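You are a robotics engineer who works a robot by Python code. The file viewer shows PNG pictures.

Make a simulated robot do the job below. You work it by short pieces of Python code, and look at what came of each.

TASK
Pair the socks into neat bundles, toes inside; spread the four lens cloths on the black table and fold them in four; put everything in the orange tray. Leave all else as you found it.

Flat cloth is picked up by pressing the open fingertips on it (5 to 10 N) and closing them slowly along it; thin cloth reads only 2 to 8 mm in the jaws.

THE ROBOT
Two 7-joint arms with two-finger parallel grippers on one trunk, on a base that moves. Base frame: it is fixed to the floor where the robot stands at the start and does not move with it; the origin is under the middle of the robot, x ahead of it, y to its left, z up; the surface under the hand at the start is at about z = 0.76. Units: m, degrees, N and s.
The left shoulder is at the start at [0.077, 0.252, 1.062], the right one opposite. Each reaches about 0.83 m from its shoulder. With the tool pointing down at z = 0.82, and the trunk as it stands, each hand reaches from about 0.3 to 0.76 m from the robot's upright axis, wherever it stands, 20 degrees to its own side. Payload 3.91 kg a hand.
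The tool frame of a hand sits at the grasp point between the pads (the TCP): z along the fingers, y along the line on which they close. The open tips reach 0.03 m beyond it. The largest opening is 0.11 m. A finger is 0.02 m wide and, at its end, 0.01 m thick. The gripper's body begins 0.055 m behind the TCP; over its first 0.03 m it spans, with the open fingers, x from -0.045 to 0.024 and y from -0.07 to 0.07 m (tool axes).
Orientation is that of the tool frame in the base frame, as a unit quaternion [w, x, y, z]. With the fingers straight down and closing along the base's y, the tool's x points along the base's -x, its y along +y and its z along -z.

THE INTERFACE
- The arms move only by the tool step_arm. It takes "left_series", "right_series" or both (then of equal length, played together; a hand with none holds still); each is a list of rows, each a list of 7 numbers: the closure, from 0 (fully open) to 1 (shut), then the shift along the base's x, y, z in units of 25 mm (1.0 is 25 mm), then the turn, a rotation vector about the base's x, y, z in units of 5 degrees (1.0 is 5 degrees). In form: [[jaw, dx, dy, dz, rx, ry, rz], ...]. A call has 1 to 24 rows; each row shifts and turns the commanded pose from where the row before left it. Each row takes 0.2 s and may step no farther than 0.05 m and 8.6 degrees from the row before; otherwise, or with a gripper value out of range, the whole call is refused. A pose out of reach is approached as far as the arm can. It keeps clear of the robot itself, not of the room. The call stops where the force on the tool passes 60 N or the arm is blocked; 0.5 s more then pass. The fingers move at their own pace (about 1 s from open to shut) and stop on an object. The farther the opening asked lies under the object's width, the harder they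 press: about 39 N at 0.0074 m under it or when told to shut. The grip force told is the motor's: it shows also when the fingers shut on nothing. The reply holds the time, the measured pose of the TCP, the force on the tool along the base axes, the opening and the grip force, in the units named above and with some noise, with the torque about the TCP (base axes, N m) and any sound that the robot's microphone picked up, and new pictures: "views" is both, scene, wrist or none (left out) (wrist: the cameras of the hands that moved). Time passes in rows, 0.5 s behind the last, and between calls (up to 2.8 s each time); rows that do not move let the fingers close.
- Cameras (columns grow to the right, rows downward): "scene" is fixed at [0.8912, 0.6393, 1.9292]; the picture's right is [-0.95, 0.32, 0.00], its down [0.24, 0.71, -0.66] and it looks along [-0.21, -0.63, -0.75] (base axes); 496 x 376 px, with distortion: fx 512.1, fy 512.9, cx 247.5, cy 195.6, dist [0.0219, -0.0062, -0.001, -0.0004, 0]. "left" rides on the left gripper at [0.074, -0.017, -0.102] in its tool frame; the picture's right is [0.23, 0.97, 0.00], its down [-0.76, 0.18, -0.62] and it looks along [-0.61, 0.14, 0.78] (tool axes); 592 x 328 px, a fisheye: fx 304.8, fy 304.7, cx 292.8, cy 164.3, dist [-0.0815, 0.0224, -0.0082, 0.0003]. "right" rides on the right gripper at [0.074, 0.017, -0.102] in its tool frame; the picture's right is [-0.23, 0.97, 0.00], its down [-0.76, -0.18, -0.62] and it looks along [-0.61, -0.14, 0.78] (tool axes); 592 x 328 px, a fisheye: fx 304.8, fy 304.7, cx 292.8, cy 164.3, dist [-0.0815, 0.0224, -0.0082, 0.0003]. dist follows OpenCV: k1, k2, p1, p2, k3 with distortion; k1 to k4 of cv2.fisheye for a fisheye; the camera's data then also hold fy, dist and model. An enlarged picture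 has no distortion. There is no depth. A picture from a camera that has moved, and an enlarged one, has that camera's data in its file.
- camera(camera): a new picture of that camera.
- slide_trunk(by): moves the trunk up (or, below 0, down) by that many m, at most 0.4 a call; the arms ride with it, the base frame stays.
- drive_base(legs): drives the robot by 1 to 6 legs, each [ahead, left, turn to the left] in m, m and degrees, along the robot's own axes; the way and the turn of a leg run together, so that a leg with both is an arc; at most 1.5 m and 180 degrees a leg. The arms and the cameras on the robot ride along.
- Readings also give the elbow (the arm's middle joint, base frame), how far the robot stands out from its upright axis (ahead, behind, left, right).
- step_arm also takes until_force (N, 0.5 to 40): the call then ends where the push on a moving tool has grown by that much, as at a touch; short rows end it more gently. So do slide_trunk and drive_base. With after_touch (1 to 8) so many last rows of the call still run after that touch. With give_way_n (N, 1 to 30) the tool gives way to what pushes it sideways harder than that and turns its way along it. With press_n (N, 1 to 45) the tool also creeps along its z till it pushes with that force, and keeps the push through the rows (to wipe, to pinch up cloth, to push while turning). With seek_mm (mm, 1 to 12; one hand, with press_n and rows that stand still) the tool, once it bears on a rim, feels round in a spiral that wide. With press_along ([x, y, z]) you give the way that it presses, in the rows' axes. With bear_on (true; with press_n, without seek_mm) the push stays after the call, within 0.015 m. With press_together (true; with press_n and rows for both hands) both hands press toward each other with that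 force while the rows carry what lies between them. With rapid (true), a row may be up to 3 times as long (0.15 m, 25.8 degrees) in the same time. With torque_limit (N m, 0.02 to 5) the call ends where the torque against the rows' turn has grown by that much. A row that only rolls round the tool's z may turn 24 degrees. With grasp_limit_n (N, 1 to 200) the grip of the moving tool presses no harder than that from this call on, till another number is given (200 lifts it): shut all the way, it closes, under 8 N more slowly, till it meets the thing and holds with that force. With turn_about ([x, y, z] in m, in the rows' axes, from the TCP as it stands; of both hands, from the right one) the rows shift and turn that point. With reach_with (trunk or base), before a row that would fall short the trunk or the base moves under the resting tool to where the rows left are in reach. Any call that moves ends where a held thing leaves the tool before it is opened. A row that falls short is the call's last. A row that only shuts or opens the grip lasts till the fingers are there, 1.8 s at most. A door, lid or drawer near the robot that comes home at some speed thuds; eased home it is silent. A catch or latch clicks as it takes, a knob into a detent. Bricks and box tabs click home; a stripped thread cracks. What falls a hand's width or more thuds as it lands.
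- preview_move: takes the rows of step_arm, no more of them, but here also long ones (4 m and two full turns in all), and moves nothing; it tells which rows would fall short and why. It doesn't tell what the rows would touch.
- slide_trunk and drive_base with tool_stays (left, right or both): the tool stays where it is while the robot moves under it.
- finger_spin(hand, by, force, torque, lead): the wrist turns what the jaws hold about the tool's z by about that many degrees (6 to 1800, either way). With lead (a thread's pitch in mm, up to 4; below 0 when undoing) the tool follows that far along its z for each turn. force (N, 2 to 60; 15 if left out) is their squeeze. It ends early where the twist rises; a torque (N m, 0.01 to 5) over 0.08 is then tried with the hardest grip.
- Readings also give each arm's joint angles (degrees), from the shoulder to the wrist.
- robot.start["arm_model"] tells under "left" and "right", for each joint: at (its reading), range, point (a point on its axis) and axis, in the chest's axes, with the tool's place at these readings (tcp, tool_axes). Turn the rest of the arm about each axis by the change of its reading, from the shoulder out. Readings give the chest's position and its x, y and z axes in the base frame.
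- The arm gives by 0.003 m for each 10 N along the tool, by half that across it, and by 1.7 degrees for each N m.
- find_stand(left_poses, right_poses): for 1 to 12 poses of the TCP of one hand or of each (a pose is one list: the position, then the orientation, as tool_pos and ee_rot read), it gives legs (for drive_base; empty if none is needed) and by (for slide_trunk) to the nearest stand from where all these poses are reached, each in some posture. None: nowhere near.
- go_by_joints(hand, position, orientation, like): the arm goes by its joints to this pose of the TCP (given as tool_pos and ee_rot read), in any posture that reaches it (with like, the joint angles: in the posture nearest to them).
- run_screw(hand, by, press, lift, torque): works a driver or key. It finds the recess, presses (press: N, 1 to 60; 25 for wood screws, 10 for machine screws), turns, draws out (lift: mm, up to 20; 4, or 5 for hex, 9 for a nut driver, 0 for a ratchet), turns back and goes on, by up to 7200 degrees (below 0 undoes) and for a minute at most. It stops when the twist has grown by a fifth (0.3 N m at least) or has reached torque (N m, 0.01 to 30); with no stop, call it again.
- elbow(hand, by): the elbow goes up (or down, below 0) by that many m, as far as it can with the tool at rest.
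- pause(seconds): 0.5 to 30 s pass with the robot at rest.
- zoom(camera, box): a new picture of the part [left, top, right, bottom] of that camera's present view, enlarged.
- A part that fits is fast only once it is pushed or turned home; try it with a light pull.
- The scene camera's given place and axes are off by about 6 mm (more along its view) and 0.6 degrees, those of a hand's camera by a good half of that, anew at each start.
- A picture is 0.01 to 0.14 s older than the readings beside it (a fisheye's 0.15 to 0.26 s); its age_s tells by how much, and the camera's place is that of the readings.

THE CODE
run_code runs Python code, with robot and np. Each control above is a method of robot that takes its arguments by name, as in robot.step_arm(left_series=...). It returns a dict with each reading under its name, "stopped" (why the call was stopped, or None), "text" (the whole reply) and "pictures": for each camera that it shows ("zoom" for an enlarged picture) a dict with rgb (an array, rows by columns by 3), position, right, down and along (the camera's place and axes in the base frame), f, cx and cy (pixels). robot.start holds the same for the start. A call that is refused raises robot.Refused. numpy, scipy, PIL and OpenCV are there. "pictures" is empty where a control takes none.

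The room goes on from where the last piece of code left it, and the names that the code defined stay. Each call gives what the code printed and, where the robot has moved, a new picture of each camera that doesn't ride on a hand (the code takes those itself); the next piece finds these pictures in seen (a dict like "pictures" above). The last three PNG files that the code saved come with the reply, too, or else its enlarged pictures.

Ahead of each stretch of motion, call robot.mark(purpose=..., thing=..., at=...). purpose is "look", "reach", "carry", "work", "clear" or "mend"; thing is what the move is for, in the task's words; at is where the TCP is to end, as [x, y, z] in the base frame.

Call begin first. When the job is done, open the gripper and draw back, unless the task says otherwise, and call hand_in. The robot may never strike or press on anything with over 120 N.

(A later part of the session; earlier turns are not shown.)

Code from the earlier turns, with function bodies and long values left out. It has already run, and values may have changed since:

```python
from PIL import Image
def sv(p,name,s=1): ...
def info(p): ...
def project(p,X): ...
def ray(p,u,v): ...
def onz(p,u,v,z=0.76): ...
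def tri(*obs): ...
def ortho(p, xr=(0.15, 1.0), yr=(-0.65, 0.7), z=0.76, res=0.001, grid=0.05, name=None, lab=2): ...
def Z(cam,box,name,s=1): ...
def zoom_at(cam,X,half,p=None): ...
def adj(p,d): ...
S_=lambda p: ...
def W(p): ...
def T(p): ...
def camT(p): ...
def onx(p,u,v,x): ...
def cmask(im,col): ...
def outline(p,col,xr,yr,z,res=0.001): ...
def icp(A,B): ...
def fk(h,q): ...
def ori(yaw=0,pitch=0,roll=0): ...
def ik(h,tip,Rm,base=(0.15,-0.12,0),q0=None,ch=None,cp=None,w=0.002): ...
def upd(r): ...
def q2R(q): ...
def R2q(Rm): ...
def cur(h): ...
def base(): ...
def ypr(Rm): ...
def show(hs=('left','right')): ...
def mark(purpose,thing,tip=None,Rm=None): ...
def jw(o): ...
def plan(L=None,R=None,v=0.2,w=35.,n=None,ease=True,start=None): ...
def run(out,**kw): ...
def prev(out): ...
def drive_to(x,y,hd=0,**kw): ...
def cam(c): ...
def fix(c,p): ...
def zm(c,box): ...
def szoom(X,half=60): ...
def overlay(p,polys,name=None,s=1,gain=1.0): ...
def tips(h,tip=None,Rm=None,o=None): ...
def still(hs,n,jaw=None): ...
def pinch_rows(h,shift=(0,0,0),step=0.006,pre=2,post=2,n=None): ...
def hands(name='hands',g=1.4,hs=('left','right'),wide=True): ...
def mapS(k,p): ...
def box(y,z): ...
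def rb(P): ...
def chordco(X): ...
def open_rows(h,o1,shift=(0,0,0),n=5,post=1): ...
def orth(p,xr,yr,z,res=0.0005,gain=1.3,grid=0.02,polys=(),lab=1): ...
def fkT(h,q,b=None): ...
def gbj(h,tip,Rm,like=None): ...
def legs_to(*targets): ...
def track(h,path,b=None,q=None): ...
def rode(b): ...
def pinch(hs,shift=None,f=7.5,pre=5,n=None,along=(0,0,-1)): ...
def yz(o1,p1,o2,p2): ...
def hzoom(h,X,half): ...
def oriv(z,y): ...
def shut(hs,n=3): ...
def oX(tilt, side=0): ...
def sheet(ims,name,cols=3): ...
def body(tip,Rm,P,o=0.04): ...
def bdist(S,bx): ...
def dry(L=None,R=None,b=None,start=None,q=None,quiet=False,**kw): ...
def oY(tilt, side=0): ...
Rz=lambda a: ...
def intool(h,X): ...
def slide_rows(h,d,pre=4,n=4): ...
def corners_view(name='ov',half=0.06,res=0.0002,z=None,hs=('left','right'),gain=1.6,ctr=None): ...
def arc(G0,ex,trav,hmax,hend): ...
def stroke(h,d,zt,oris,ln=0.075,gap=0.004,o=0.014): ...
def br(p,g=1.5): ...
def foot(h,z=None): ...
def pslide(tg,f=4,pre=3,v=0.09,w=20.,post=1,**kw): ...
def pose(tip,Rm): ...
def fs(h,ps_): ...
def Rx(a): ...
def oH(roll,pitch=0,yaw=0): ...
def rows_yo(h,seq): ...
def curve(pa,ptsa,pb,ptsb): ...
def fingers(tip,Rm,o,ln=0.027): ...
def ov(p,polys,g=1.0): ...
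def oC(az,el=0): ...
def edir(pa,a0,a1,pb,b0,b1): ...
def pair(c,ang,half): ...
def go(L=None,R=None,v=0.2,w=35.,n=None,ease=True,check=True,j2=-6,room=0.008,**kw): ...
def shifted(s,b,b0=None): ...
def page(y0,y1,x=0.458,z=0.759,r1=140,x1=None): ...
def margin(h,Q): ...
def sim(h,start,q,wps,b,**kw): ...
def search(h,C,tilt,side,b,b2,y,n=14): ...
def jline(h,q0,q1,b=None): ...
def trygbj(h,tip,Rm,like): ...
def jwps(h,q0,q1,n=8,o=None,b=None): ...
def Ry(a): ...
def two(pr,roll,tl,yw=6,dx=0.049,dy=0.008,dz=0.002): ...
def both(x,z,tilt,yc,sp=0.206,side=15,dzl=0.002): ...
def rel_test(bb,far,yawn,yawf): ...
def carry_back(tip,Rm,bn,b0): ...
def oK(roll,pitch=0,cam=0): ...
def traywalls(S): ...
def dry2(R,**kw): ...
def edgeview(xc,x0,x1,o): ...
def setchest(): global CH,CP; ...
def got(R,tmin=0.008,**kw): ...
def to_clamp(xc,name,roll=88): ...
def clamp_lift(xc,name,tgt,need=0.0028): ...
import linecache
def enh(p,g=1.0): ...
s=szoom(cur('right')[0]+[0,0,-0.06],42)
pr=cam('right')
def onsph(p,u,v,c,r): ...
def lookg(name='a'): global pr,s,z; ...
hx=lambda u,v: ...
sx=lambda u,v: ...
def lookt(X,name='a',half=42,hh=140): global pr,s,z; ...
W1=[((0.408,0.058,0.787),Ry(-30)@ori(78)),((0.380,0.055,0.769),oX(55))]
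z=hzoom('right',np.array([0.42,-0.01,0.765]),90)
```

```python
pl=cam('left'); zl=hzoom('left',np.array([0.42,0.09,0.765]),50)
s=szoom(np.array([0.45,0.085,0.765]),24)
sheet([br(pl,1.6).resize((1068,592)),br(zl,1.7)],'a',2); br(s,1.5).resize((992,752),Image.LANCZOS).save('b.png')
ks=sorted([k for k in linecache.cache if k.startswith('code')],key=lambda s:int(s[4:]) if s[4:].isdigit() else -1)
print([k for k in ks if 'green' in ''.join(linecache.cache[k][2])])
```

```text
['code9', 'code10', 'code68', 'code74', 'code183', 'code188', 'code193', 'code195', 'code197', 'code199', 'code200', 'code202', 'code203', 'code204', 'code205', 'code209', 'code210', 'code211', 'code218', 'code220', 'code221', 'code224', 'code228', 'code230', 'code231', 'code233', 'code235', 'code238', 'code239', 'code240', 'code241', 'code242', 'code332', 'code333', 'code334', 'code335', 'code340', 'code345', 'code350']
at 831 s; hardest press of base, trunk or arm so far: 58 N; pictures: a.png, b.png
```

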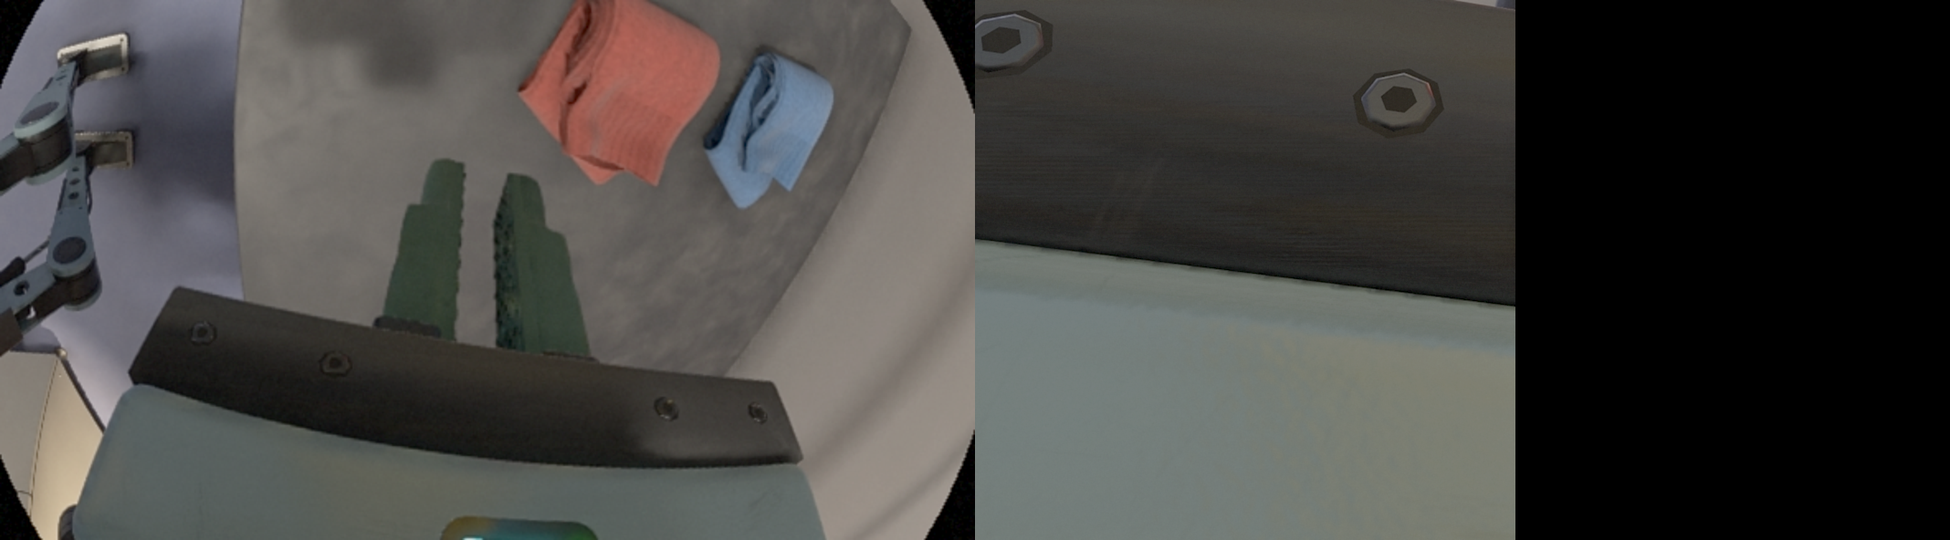

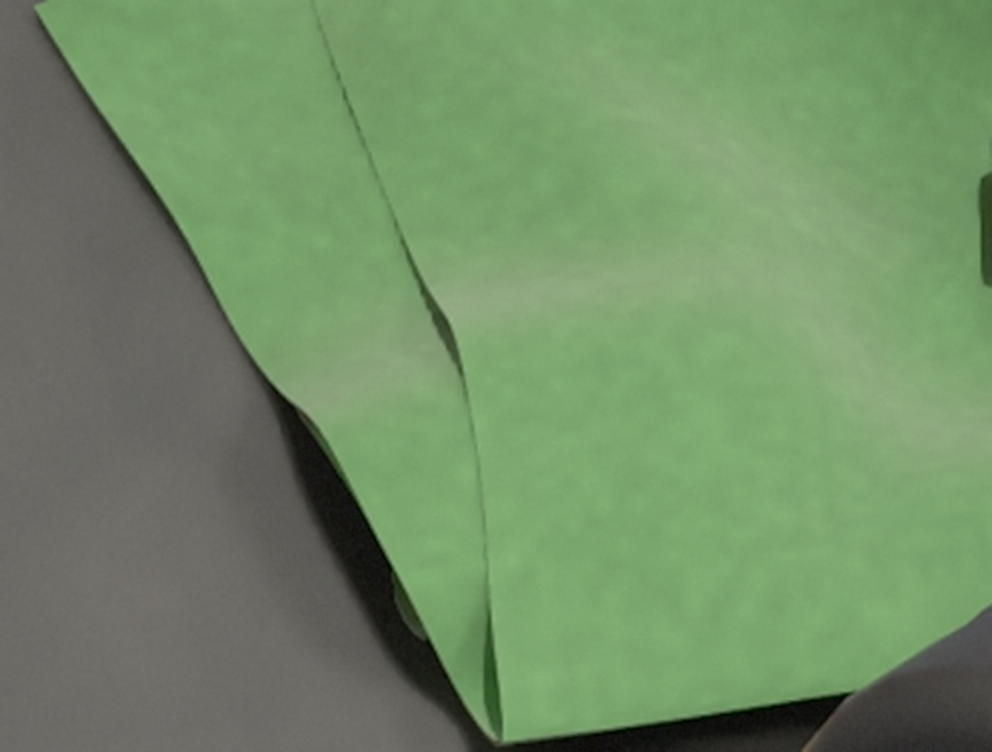

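```python
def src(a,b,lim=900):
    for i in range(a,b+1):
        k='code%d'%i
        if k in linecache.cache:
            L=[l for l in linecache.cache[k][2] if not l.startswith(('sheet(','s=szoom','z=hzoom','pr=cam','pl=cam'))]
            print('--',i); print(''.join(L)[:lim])
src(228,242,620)
```

```text
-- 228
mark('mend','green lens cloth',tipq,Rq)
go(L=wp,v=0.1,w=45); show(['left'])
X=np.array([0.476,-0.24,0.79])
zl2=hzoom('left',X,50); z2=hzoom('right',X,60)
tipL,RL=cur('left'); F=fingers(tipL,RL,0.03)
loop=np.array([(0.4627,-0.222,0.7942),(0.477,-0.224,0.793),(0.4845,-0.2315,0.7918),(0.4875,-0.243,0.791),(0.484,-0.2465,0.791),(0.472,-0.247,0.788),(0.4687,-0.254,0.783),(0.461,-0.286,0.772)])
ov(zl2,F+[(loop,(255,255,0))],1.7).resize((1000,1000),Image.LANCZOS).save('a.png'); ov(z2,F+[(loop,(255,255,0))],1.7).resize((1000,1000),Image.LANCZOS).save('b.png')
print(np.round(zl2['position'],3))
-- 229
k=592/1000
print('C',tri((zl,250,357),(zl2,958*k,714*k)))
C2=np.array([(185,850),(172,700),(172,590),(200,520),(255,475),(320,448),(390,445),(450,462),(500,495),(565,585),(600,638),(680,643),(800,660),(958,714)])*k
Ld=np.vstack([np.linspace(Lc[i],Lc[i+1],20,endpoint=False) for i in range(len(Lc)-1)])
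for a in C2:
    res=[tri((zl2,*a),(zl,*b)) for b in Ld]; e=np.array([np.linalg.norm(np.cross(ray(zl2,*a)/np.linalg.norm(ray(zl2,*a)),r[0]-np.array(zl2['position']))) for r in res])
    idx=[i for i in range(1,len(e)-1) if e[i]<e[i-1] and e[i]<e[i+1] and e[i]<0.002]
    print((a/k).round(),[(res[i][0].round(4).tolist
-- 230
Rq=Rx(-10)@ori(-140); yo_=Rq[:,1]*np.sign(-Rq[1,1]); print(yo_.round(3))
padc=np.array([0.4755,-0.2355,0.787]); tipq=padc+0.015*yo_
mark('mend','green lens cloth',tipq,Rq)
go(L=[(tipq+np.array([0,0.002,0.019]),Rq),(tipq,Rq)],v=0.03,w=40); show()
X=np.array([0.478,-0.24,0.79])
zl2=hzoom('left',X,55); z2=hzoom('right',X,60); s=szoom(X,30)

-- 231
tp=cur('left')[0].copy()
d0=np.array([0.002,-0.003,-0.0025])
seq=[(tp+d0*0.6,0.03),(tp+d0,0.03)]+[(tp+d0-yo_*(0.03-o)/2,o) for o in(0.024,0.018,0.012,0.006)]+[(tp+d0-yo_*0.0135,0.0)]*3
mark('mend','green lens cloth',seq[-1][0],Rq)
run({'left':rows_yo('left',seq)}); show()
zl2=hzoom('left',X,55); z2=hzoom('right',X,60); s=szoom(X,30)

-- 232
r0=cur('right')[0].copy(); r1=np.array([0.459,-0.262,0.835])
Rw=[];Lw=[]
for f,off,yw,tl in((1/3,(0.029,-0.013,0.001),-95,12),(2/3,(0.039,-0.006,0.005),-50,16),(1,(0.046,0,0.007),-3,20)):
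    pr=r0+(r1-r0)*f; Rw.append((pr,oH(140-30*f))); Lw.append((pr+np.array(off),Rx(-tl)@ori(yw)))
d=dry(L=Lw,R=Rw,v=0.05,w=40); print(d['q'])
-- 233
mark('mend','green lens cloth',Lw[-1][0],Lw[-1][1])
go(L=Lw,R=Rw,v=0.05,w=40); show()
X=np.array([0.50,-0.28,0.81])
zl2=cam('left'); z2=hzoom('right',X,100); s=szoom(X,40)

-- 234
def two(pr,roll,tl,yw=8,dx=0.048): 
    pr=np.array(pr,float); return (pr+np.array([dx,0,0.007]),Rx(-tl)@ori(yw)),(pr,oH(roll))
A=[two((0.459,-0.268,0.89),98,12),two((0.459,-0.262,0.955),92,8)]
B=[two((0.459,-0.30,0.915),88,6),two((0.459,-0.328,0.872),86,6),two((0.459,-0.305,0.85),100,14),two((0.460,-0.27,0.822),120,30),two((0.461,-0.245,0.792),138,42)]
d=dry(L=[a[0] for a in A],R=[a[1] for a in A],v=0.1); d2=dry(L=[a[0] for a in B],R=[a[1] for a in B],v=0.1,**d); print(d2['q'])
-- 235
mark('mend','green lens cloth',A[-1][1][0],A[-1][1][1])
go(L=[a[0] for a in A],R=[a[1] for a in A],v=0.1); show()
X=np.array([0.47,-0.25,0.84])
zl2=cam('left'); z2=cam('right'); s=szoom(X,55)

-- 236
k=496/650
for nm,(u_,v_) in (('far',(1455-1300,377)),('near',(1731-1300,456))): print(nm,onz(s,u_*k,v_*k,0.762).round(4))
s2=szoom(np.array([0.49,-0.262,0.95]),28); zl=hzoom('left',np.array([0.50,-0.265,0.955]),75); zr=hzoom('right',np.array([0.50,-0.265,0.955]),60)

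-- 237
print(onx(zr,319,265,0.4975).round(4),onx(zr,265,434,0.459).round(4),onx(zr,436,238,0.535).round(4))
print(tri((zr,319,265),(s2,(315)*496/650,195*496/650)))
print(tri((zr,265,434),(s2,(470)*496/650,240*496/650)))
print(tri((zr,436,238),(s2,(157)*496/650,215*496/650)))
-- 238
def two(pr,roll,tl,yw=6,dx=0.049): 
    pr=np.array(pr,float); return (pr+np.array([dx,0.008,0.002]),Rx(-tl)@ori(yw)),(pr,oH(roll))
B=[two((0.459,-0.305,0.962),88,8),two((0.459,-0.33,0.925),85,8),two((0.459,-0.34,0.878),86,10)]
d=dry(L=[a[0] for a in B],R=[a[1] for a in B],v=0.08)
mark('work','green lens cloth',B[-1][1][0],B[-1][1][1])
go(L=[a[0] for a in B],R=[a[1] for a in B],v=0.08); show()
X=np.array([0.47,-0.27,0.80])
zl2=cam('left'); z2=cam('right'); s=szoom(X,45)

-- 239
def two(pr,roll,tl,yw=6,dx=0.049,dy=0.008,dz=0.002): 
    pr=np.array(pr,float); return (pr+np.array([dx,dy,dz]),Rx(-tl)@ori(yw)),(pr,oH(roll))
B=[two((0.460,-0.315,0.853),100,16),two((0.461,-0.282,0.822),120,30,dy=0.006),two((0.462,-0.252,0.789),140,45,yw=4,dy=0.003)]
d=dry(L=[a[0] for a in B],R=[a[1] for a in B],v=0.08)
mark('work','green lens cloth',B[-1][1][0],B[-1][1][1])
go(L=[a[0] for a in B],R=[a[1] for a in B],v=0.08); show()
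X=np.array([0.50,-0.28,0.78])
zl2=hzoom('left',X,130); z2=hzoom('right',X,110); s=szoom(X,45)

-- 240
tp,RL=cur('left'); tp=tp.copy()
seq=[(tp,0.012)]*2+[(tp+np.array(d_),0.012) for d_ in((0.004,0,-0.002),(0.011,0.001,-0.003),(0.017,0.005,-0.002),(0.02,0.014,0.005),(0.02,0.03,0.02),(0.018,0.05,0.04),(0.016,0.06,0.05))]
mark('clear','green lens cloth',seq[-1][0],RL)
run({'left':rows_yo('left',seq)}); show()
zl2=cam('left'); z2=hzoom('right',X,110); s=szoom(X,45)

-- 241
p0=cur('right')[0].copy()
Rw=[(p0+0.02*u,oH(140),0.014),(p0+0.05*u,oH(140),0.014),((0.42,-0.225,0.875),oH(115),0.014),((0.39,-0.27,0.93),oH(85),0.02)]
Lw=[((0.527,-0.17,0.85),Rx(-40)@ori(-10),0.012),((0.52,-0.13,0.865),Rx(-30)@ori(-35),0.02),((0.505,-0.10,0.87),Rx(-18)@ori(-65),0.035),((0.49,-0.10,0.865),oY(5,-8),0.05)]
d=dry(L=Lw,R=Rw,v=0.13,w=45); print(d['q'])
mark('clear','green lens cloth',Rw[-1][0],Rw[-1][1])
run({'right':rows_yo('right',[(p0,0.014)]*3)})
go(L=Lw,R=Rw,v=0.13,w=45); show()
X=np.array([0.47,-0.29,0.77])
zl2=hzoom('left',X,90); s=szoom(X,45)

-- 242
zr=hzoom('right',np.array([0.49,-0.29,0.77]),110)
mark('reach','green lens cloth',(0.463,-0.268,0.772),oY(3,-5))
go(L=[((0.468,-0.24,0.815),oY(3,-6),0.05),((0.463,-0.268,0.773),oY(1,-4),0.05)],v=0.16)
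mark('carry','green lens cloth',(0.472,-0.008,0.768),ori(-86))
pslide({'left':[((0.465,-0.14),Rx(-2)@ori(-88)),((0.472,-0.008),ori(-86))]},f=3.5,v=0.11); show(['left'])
at 831 s; hardest press of base, trunk or arm so far: 58 N; pictures: none, as the robot has not moved
```

```python
tp=cur('right')[0].copy(); a=cur('right')[1][:,2]
Rw=[(tp-0.022*a+[0,0,-0.002],oX(55),0.014),((0.355,0.0,0.83),oX(42),0.02),((0.40,-0.13,0.86),oX(25),0.032),((0.44,-0.17,0.86),oX(15),0.032)]
Lw=[((0.474,0.37,0.89),oY(17),0.014),((0.47,0.27,0.89),Ry(-10)@ori(-30),0.02),((0.46,0.13,0.87),Ry(-5)@ori(45),0.032),((0.452,0.03,0.83),ori(107),0.032)]
d=dry(L=Lw,R=Rw,v=0.18,w=55); print(d['q'])
d=dry(L=[((0.451,0.012,0.768),ori(107))],**d); print(d['q'])
d=dry(L=[((0.44,0.03,0.82),ori(100)),((0.42,0.12,0.88),ori(20)),((0.45,0.21,0.88),ori(-60))],**d); print(d['q'])
d=dry(R=[((0.49,0.02,0.82),ori(115)),((0.49,0.03,0.762),ori(115))],**d); print(d['q'])
```

```text
left n 26 err 0.0001 min [93, -7, -58, 72, 53, -115, -44] max [103, 49, -44, 110, 65, -105, 170] elb [0.3  0.28 0.94] {}
right n 26 err 0.0002 min [121, 8, -123, 116, 24, -102, -27] max [142, 55, -112, 141, 84, -72, 41] elb [ 0.2  -0.42  1.12] {}
   hand-hand 0.054
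{'left': array([  98.2466,   -6.5607,  -55.6001,   72.0031,   52.5776, -113.7139,  169.8617]), 'right': array([ 141.6238,   53.5251, -111.7917,  116.106 ,   84.0951,  -72.4433,  -26.9981])}
left n 4 err 0.0002 min [94, -8, -60, 67, 49, -114, 168] max [98, -7, -56, 72, 53, -106, 170] elb [0.29 0.26 0.92] {}
   hand-hand 0.051
{'left': array([  94.0234,   -8.3498,  -59.5743,   66.9451,   49.0103, -106.336 ,  168.3068]), 'right': array([ 141.6238,   53.5251, -111.7917,  116.106 ,   84.0951,  -72.4433,  -26.9981])}
left n 27 err 0.0002 min [94, -8, -65, 67, 49, -115, 5] max [109, 26, -57, 97, 79, -106, 168] elb [0.3  0.46 1.  ] {}
   hand-hand 0.049
{'left': array([ 109.1609,   26.1322,  -65.2811,   95.1514,   79.3018, -109.4621,    4.6262]), 'right': array([ 141.6238,   53.5251, -111.7917,  116.106 ,   84.0951,  -72.4433,  -26.9981])}
right n 9 err 0.0001 min [125, 13, -112, 77, 84, -77, -54] max [142, 54, -107, 116, 100, -72, -27] elb [ 0.32 -0.22  1.07] {}
   hand-hand 0.071
{'left': array([ 109.1609,   26.1322,  -65.2811,   95.1514,   79.3018, -109.4621,    4.6262]), 'right': array([ 125.1891,   13.416 , -108.897 ,   76.5273,   97.2277,  -73.0045,  -53.4407])}
at 831 s; hardest press of base, trunk or arm so far: 58 N; pictures: none, as the robot has not moved
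```

```python
mark('clear','green lens cloth',(0.40,-0.06,0.86),oX(25))
run({'right':rows_yo('right',[(tp,0.014)]*3)})
go(R=[(tp-0.022*a+[0,0,-0.002],oX(55),0.014),((0.355,0.02,0.825),oX(42),0.02),((0.42,-0.07,0.86),oX(22),0.032)],v=0.14,w=40)
mark('mend','green lens cloth',(0.451,0.012,0.768),ori(100))
drive_to(-0.084,0.0,0); setchest(); show()
s=szoom(np.array([0.44,0.05,0.765]),38); zr=hzoom('right',np.array([0.44,0.03,0.765]),70)
sheet([orth(s,(0.34,0.54),(-0.06,0.17),0.762,res=0.00035,gain=1.4),br(zr,1.6)],'a',2)
Lw=[((0.47,0.23,0.89),Ry(-10)@ori(-35),0.02),((0.46,0.12,0.87),Ry(-5)@ori(40),0.032),((0.452,0.02,0.82),ori(100),0.032)]
d=dry(L=Lw,v=0.18,w=55); print(d['q']['left'].round())
d=dry(L=[((0.451,0.012,0.768),ori(100))],**d); print(d['q']['left'].round())
```

```text
t 840.8 stopped None base [-0.08  -0.     0.064]
  left tip [0.4729 0.3006 0.8897] ypr [-89.   -0.3  18. ] F [1.  0.3 1.9] open 0.0119 grip 0.1 q [93, 49, -44, 110, 64, -105, -44] elb [0.21 0.49 0.96]
  right tip [ 0.4209 -0.1535  0.8596] ypr [ 90.4   0.2 -22.3] F [ 0.4 -0.2  0. ] open 0.0324 grip 0.2 q [136, 41, -105, 124, 73, -76, -5] elb [ 0.26 -0.45  1.12]
  > hardest press of base, trunk or arm so far: 58 N
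  > stops so far: 1
left n 25 err 0.0001 min [93, 6, -57, 84, 58, -115, -44] max [102, 49, -43, 110, 68, -105, 163] elb [0.3  0.26 0.93] {}
   hand-hand 0.035
[  96.    6.  -57.   84.   58. -114.  163.]
left n 4 err 0.0001 min [92, 6, -60, 82, 55, -114, 162] max [96, 6, -57, 84, 58, -109, 163] elb [0.29 0.26 0.91] {}
   hand-hand 0.035
[  92.    6.  -60.   82.   55. -109.  162.]
at 841 s; hardest press of base, trunk or arm so far: 58 N; pictures: scene, a.png
```

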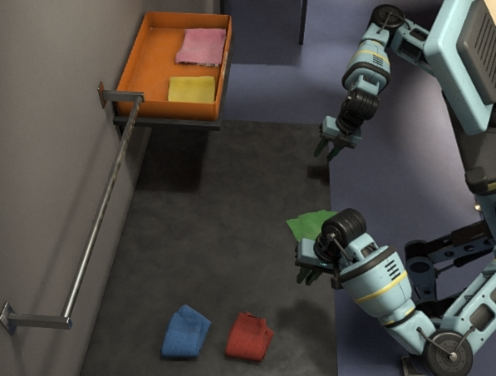

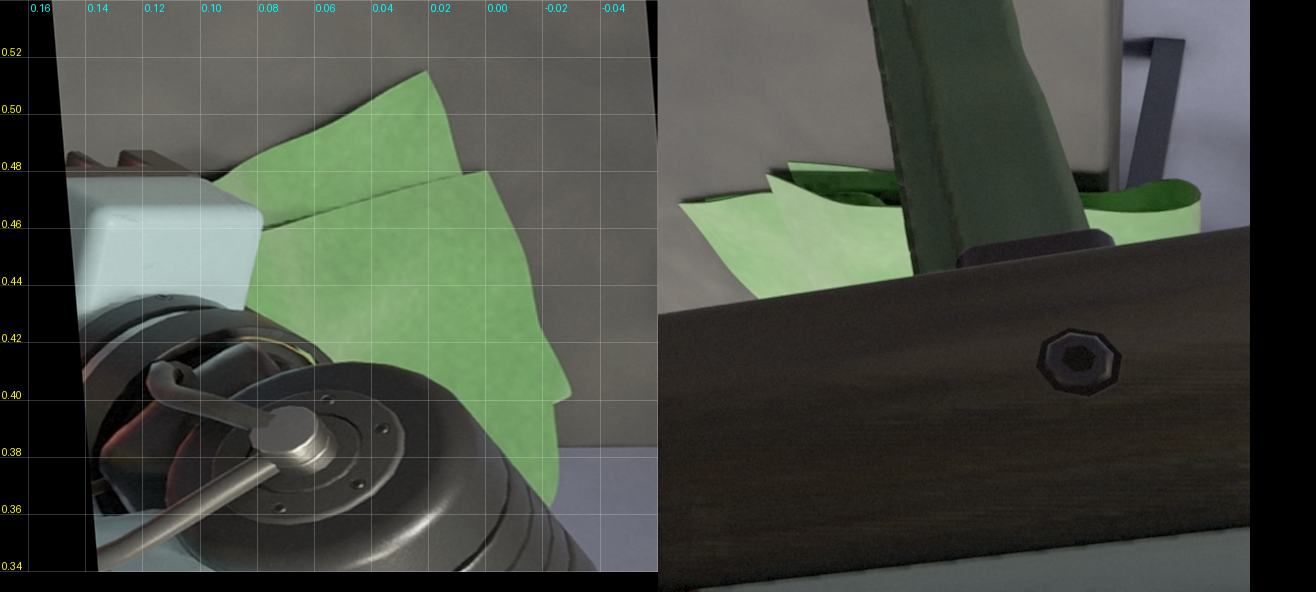

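```python
go(L=Lw,v=0.18,w=55); setchest(); show(['left'])
pl=cam('left')
F=[(np.array([(0.451,0.012,0.765)]),(255,255,0))]
sheet([orth(pl,(0.36,0.56),(-0.06,0.12),0.766,res=0.00035,gain=1.5,polys=foot('left')),br(pl,1.5).resize((1030,571))],'a',2)
```

```text
t 846.9 stopped None base [-0.08  -0.001  0.064]
  left tip [0.4513 0.0202 0.8193] ypr [100.2   0.1  -0.1] F [0.3 0.3 0.4] open 0.0321 grip 0.1 q [109, 12, -74, 84, 75, -101, 169] elb [0.32 0.29 0.99]
  > left joints allow a turn about the tool's z of: [340.0, -10.0]
  > hardest press of base, trunk or arm so far: 58 N
  > stops so far: 1
at 847 s; hardest press of base, trunk or arm so far: 58 N; pictures: scene, a.png
```

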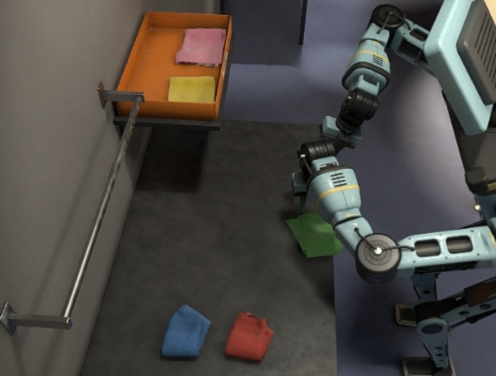

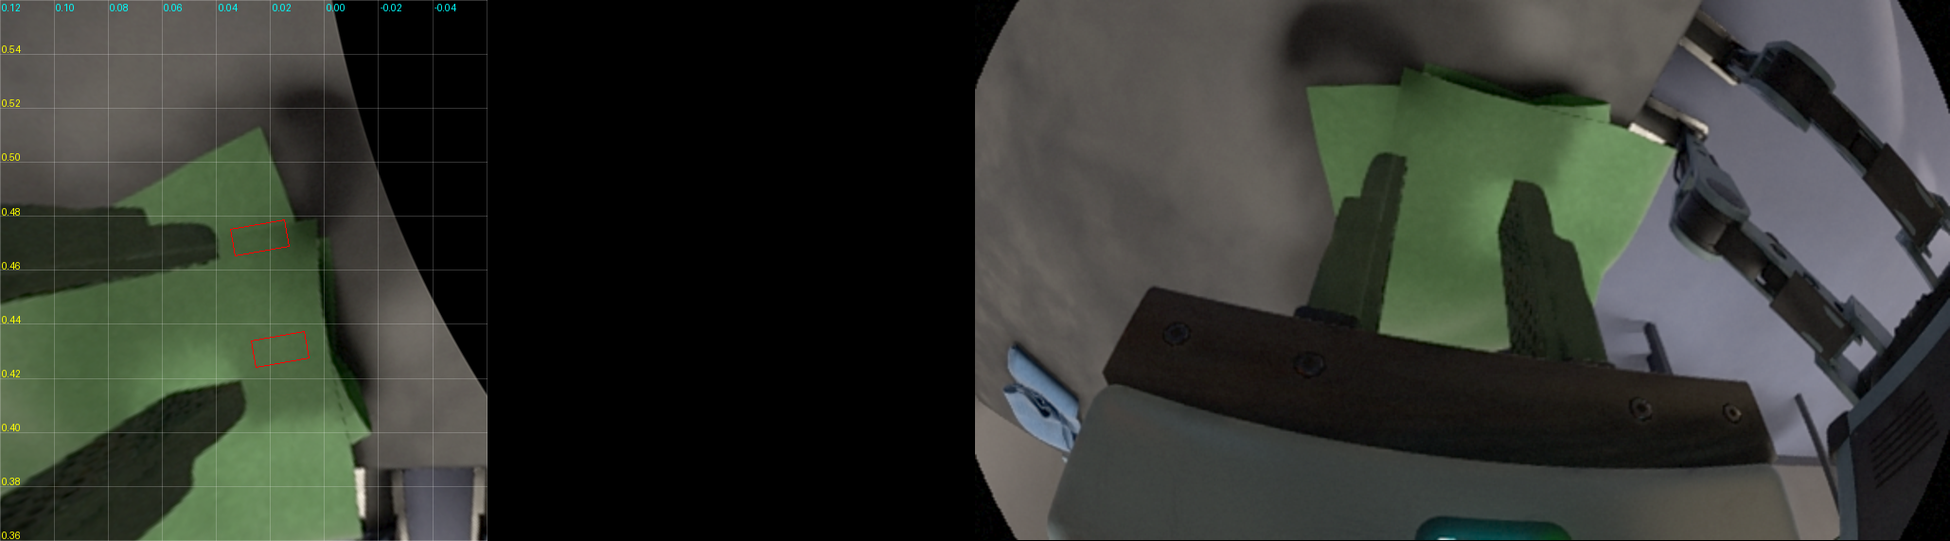

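```python
go(L=[((0.4485,0.019,0.771),ori(100))],v=0.08)
pinch(['left'],f=7,pre=4,n=5); show(['left'])
go(L=[((0.446,0.024,0.805),ori(97))],v=0.07); show(['left'])
zl=hzoom('left',np.array([0.45,0.02,0.785]),110); zr=hzoom('right',np.array([0.45,0.0,0.785]),70); s=szoom(np.array([0.45,0.05,0.77]),38)
sheet([br(zl,1.6),br(zr,1.6),br(s,1.5)],'a',3)
```

```text
t 851.3 stopped None base [-0.08  -0.001  0.064]
  left tip [0.4498 0.0179 0.7672] ypr [100.1  -0.4   0.2] F [-0.   0.5  6.9] open 0.0019 grip 24.2 q [105, 12, -78, 83, 72, -96, 168] elb [0.31 0.29 0.96]
  > left joints allow a turn about the tool's z of: [340.0, -10.0]
  > hardest press of base, trunk or arm so far: 58 N
  > stops so far: 1
t 853.3 stopped None base [-0.08  -0.001  0.064]
  left tip [0.4452 0.0241 0.8015] ypr [96.9  0.3 -0.1] F [ 0.4 -0.   0.4] open 0.0019 grip 23.3 q [107, 13, -76, 86, 74, -100, 167] elb [0.31 0.3  0.98]
  > left joints allow a turn about the tool's z of: [340.0, -10.0]
  > hardest press of base, trunk or arm so far: 58 N
  > stops so far: 1
at 853 s; hardest press of base, trunk or arm so far: 58 N; pictures: scene, a.png
```

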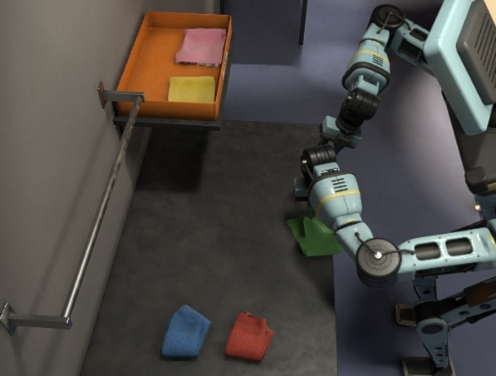

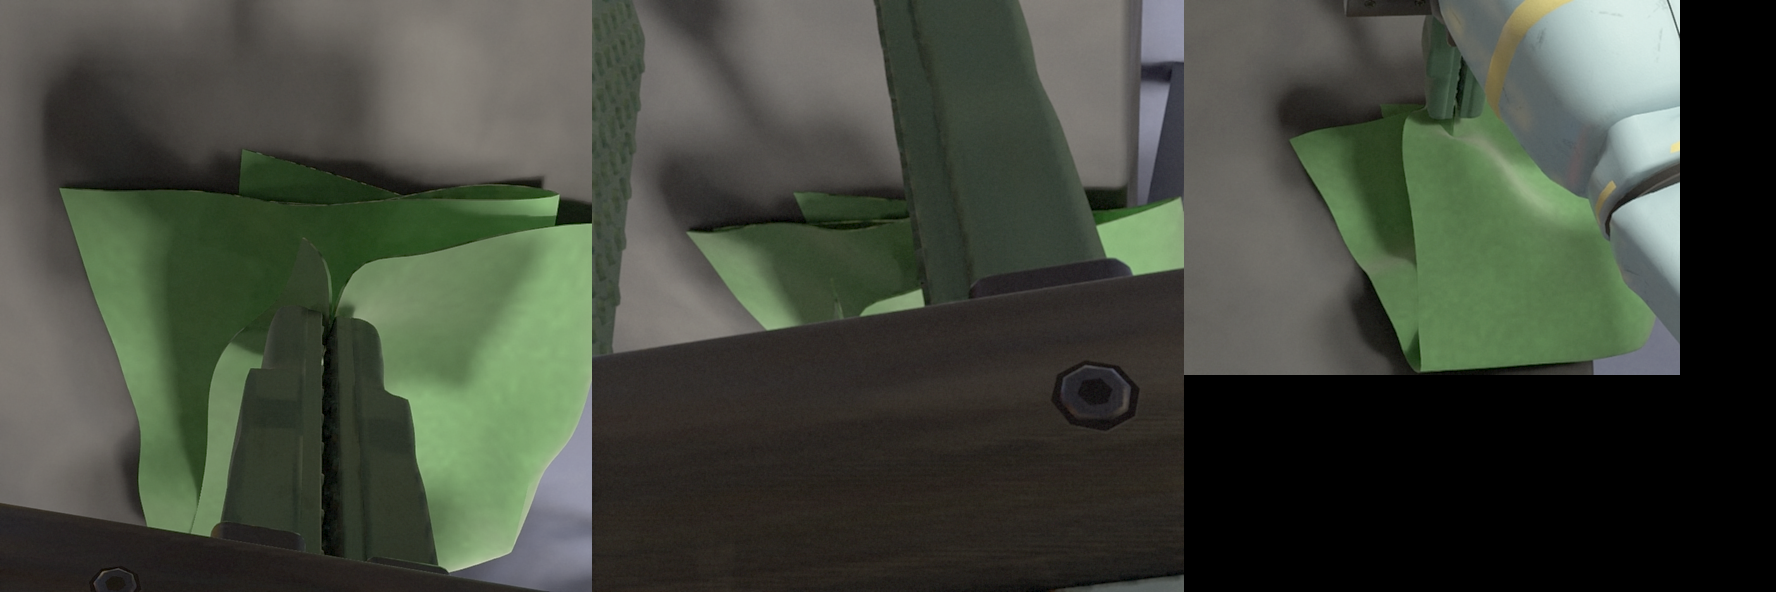

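```python
Rr=Rx(4)@ori(112)
Lw=[((0.44,0.06,0.84),Rx(-8)@ori(65)),((0.44,0.11,0.855),Rx(-18)@ori(20)),((0.445,0.145,0.86),Rx(-28)@ori(-30))]
Rw=[((0.43,-0.14,0.86),oX(18),0.032),((0.46,-0.07,0.845),Rx(4)@Ry(-8)@ori(100),0.032),((0.483,0.022,0.812),Rr,0.032)]
d=dry(L=Lw,R=Rw,v=0.12,w=50); print(d['q'])
d=dry(R=[((0.485,0.03,0.762),Rr)],**d); print(d['q'])
```

```text
left n 18 err 0.0001 min [101, 13, -76, 86, 74, -100, 23] max [108, 43, -61, 103, 94, -84, 167] elb [0.24 0.46 0.98] {}
right n 18 err 0.0002 min [125, 7, -105, 72, 73, -78, -47] max [136, 41, -100, 124, 97, -75, -5] elb [ 0.33 -0.26  1.07] {}
   hand-hand 0.039
{'left': array([100.519 ,  43.3784, -60.9925, 101.3103,  93.6502, -83.5502,  23.2786]), 'right': array([125.207 ,   6.5121, -99.5991,  72.208 ,  97.2349, -78.3892, -46.9877])}
right n 4 err 0.0002 min [121, 4, -102, 68, 95, -78, -48] max [125, 7, -100, 72, 97, -75, -47] elb [ 0.33 -0.24  1.04] {}
   hand-hand 0.056
{'left': array([100.519 ,  43.3784, -60.9925, 101.3103,  93.6502, -83.5502,  23.2786]), 'right': array([ 120.6243,    4.125 , -101.9352,   68.4824,   94.585 ,  -74.5277,  -47.9572])}
at 853 s; hardest press of base, trunk or arm so far: 58 N; pictures: none, as the robot has not moved
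```

```python
mark('mend','green lens cloth',(0.485,0.03,0.762),Rr)
go(L=Lw,R=Rw,v=0.12,w=50); setchest(); show()
pr=cam('right'); pl=cam('left'); s=szoom(np.array([0.45,0.07,0.78]),45)
sheet([orth(pr,(0.38,0.58),(-0.04,0.16),0.761,res=0.00035,gain=1.5,polys=foot('right')),br(pr,1.5).resize((1030,571))],'a',2)
sheet([br(pl,1.5),br(s,1.5)],'b',2)
```

```text
t 857.4 stopped None base [-0.08  -0.001  0.064]
  left tip [0.4443 0.1452 0.8596] ypr [-27.   13.5 -24.5] F [0.8 1.  0.5] open 0.0019 grip 24.1 q [100, 43, -60, 102, 93, -84, 24] elb [0.24 0.46 0.97]
  right tip [0.4828 0.0228 0.8116] ypr [112.2   4.   -1.7] F [ 0.1 -0.5  0. ] open 0.0324 grip 0.1 q [124, 7, -98, 72, 96, -79, -47] elb [ 0.33 -0.26  1.07]
  > left joints allow a turn about the tool's z of: [190.0, -150.0]
  > right joints allow a turn about the tool's z of: [220.0, -120.0]
  > hardest press of base, trunk or arm so far: 58 N
  > stops so far: 1
at 857 s; hardest press of base, trunk or arm so far: 58 N; pictures: scene, a.png, b.png
```

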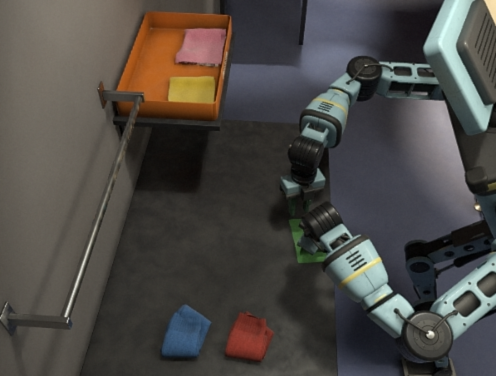

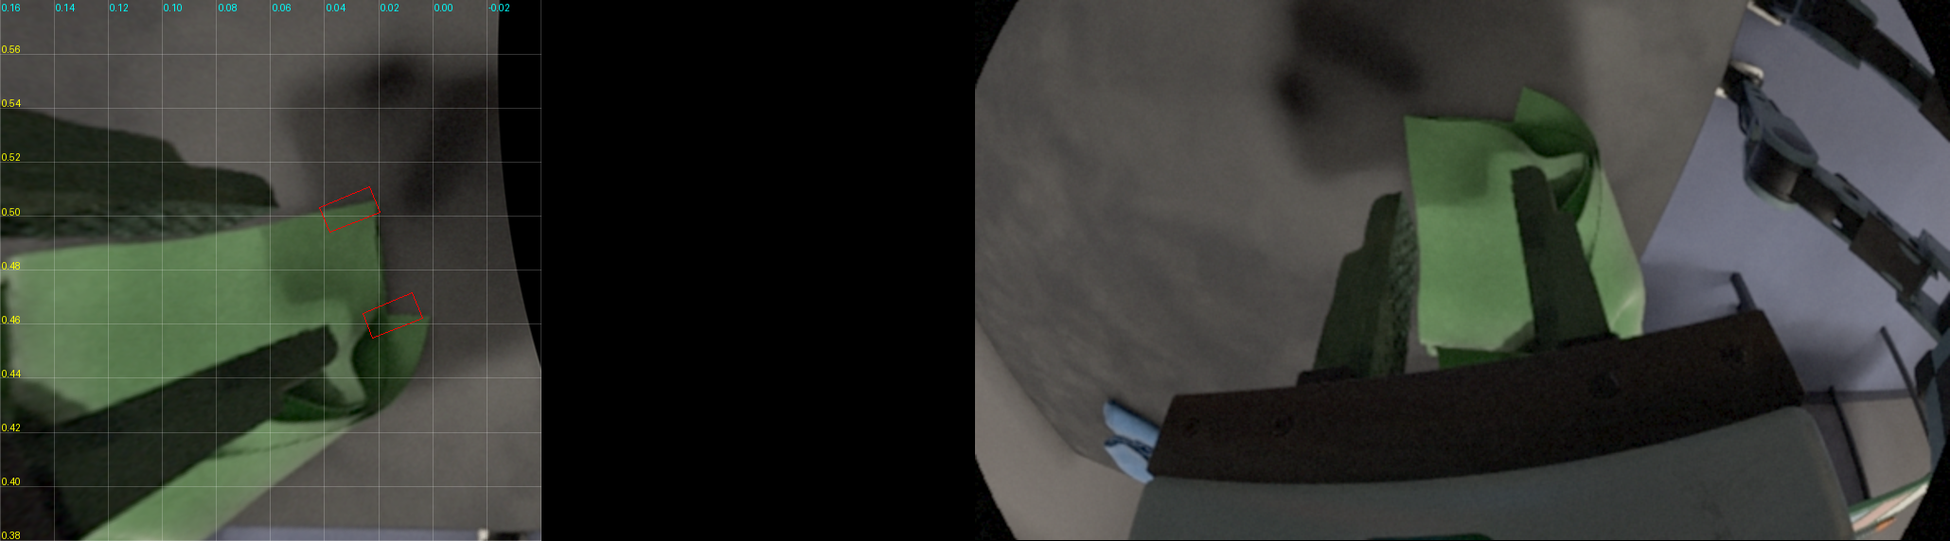

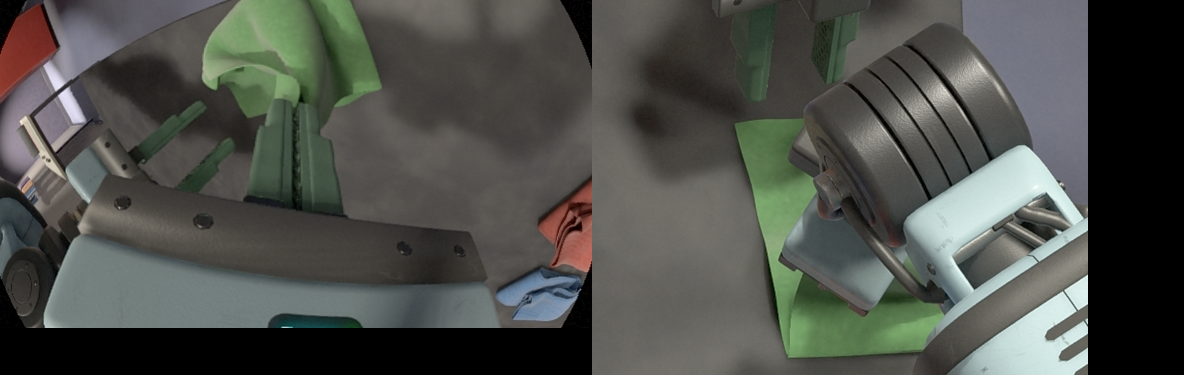

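```python
zr=hzoom('right',np.array([0.465,0.035,0.77]),65); zl=hzoom('left',np.array([0.45,0.03,0.78]),70)
Rr=Rx(3)@ori(101); g=np.array([0.4775,0.0365,0.761])
sheet([ov(zr,fingers(g,Rr,0.03),1.6).resize((900,900)),ov(zl,fingers(g+[0,0,0.005],Rr,0.03),1.6).resize((900,900))],'a',2)
```

```text
at 857 s; hardest press of base, trunk or arm so far: 58 N; pictures: a.png
```

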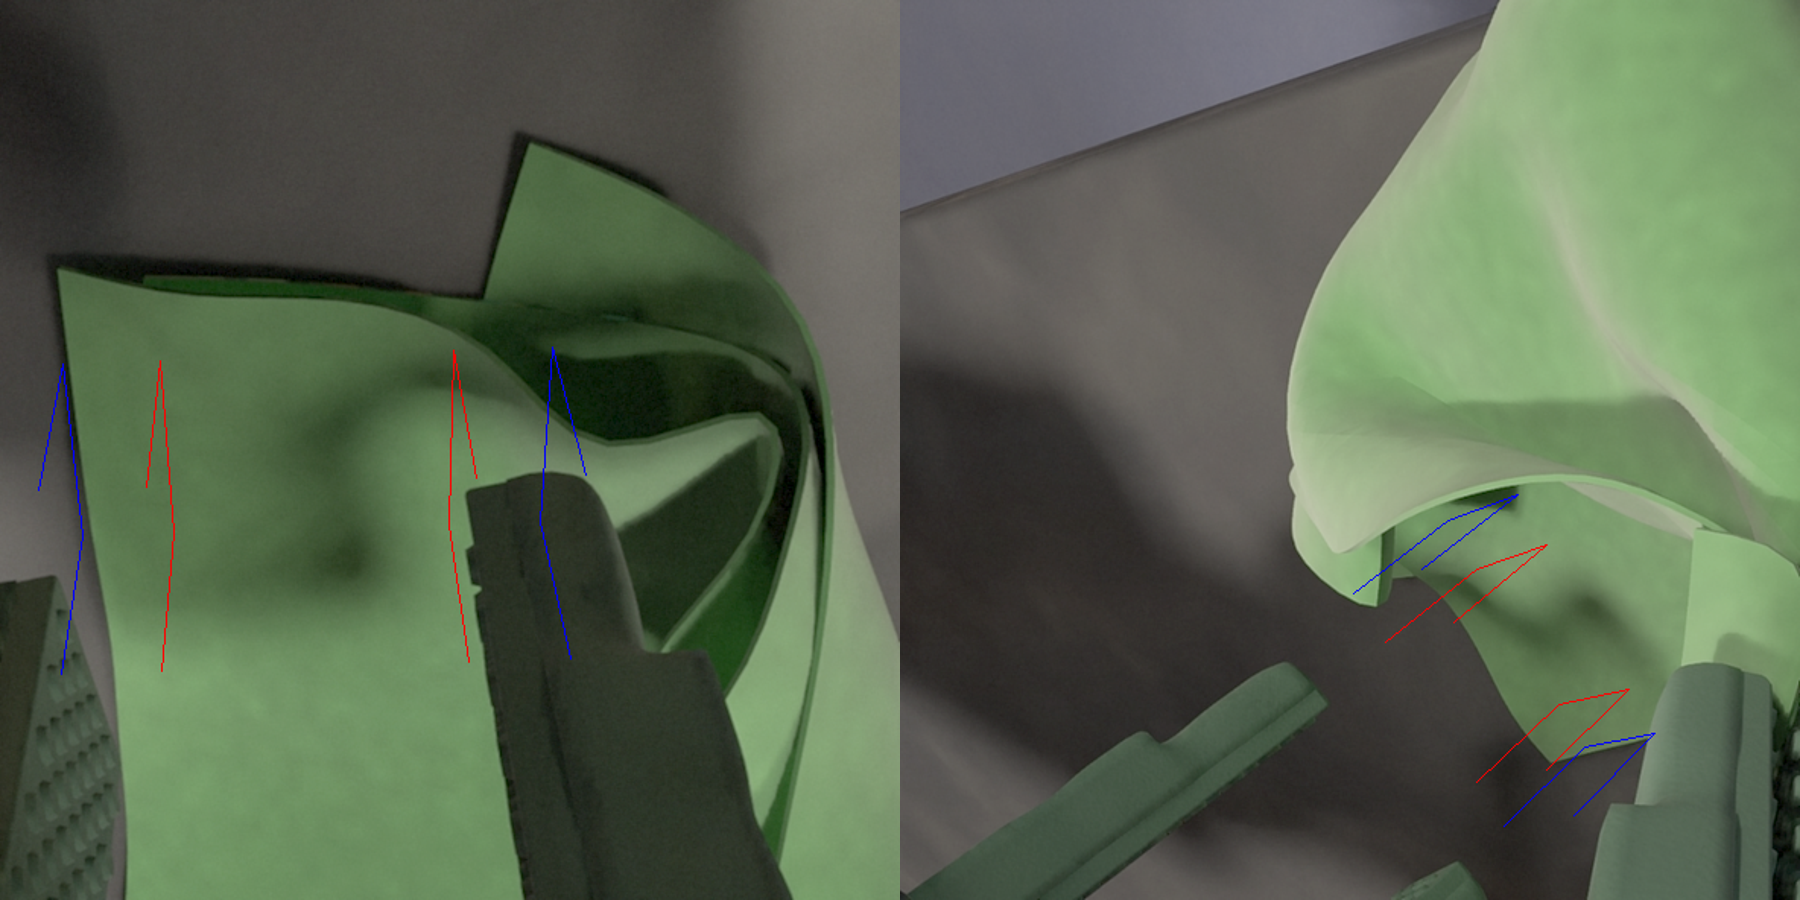

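```python
go(R=[((0.482,0.035,0.79),Rr,0.032),((0.478,0.0365,0.765),Rr,0.032)],v=0.08)
pinch(['right'],f=7,pre=4,n=5); show(['right'])
go(R=[((0.485,0.028,0.80),Rx(3)@ori(98))],v=0.07); show(['right'])
zr=hzoom('right',np.array([0.47,0.035,0.78]),100); pl=cam('left'); s=szoom(np.array([0.46,0.05,0.77]),38)
sheet([br(zr,1.6),br(pl,1.6),br(s,1.5)],'a',3)
```

```text
t 867.1 stopped None base [-0.08  -0.001  0.064]
  right tip [0.4782 0.0365 0.7629] ypr [100.7   2.6  -0.2] F [-1.5 -1.2  7.9] open 0.0 grip 6.0 q [121, 3, -101, 68, 94, -76, -35] elb [ 0.33 -0.24  1.04]
  > right joints allow a turn about the tool's z of: [210.0, -130.0]
  > hardest press of base, trunk or arm so far: 58 N
  > stops so far: 1
t 868.5 stopped None base [-0.08  -0.001  0.064]
  right tip [0.4852 0.0273 0.7966] ypr [98.5  3.1 -0.7] F [ 0.3 -0.4  0.1] open 0.0 grip 7.1 q [123, 5, -99, 70, 95, -79, -34] elb [ 0.33 -0.25  1.06]
  > right joints allow a turn about the tool's z of: [210.0, -130.0]
  > hardest press of base, trunk or arm so far: 58 N
  > stops so far: 1
at 869 s; hardest press of base, trunk or arm so far: 58 N; pictures: scene, a.png
```

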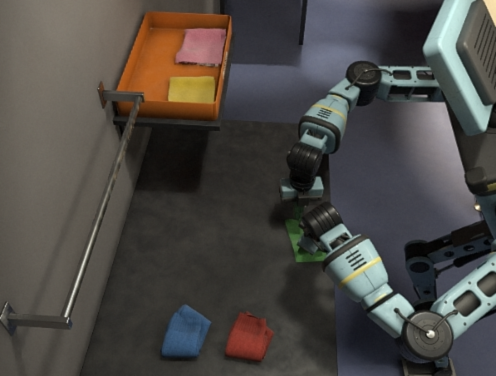

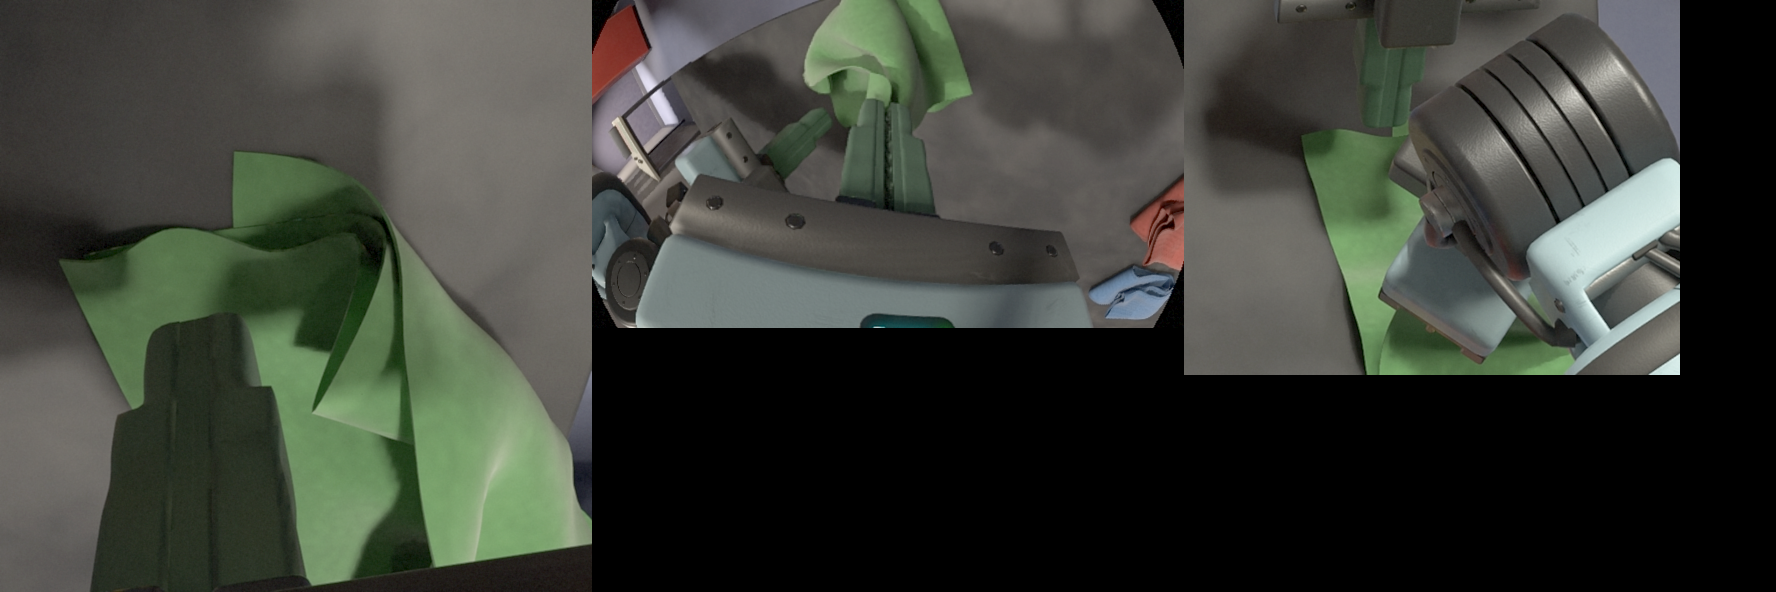

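```python
pr=cam('right'); Rr=ori(101); g=np.array([0.474,0.040,0.761])
zr=hzoom('right',np.array([0.47,0.035,0.77]),70)
sheet([orth(pr,(0.40,0.54),(-0.02,0.12),0.762,res=0.0002,gain=1.5),ov(zr,fingers(g,Rr,0.042),1.6).resize((700,700))],'a',2)
print(onz(zr,*project(zr,np.array([0.505,0.021,0.762])),0.762))
```

```text
[0.505 0.021 0.762]
at 869 s; hardest press of base, trunk or arm so far: 58 N; pictures: a.png
```

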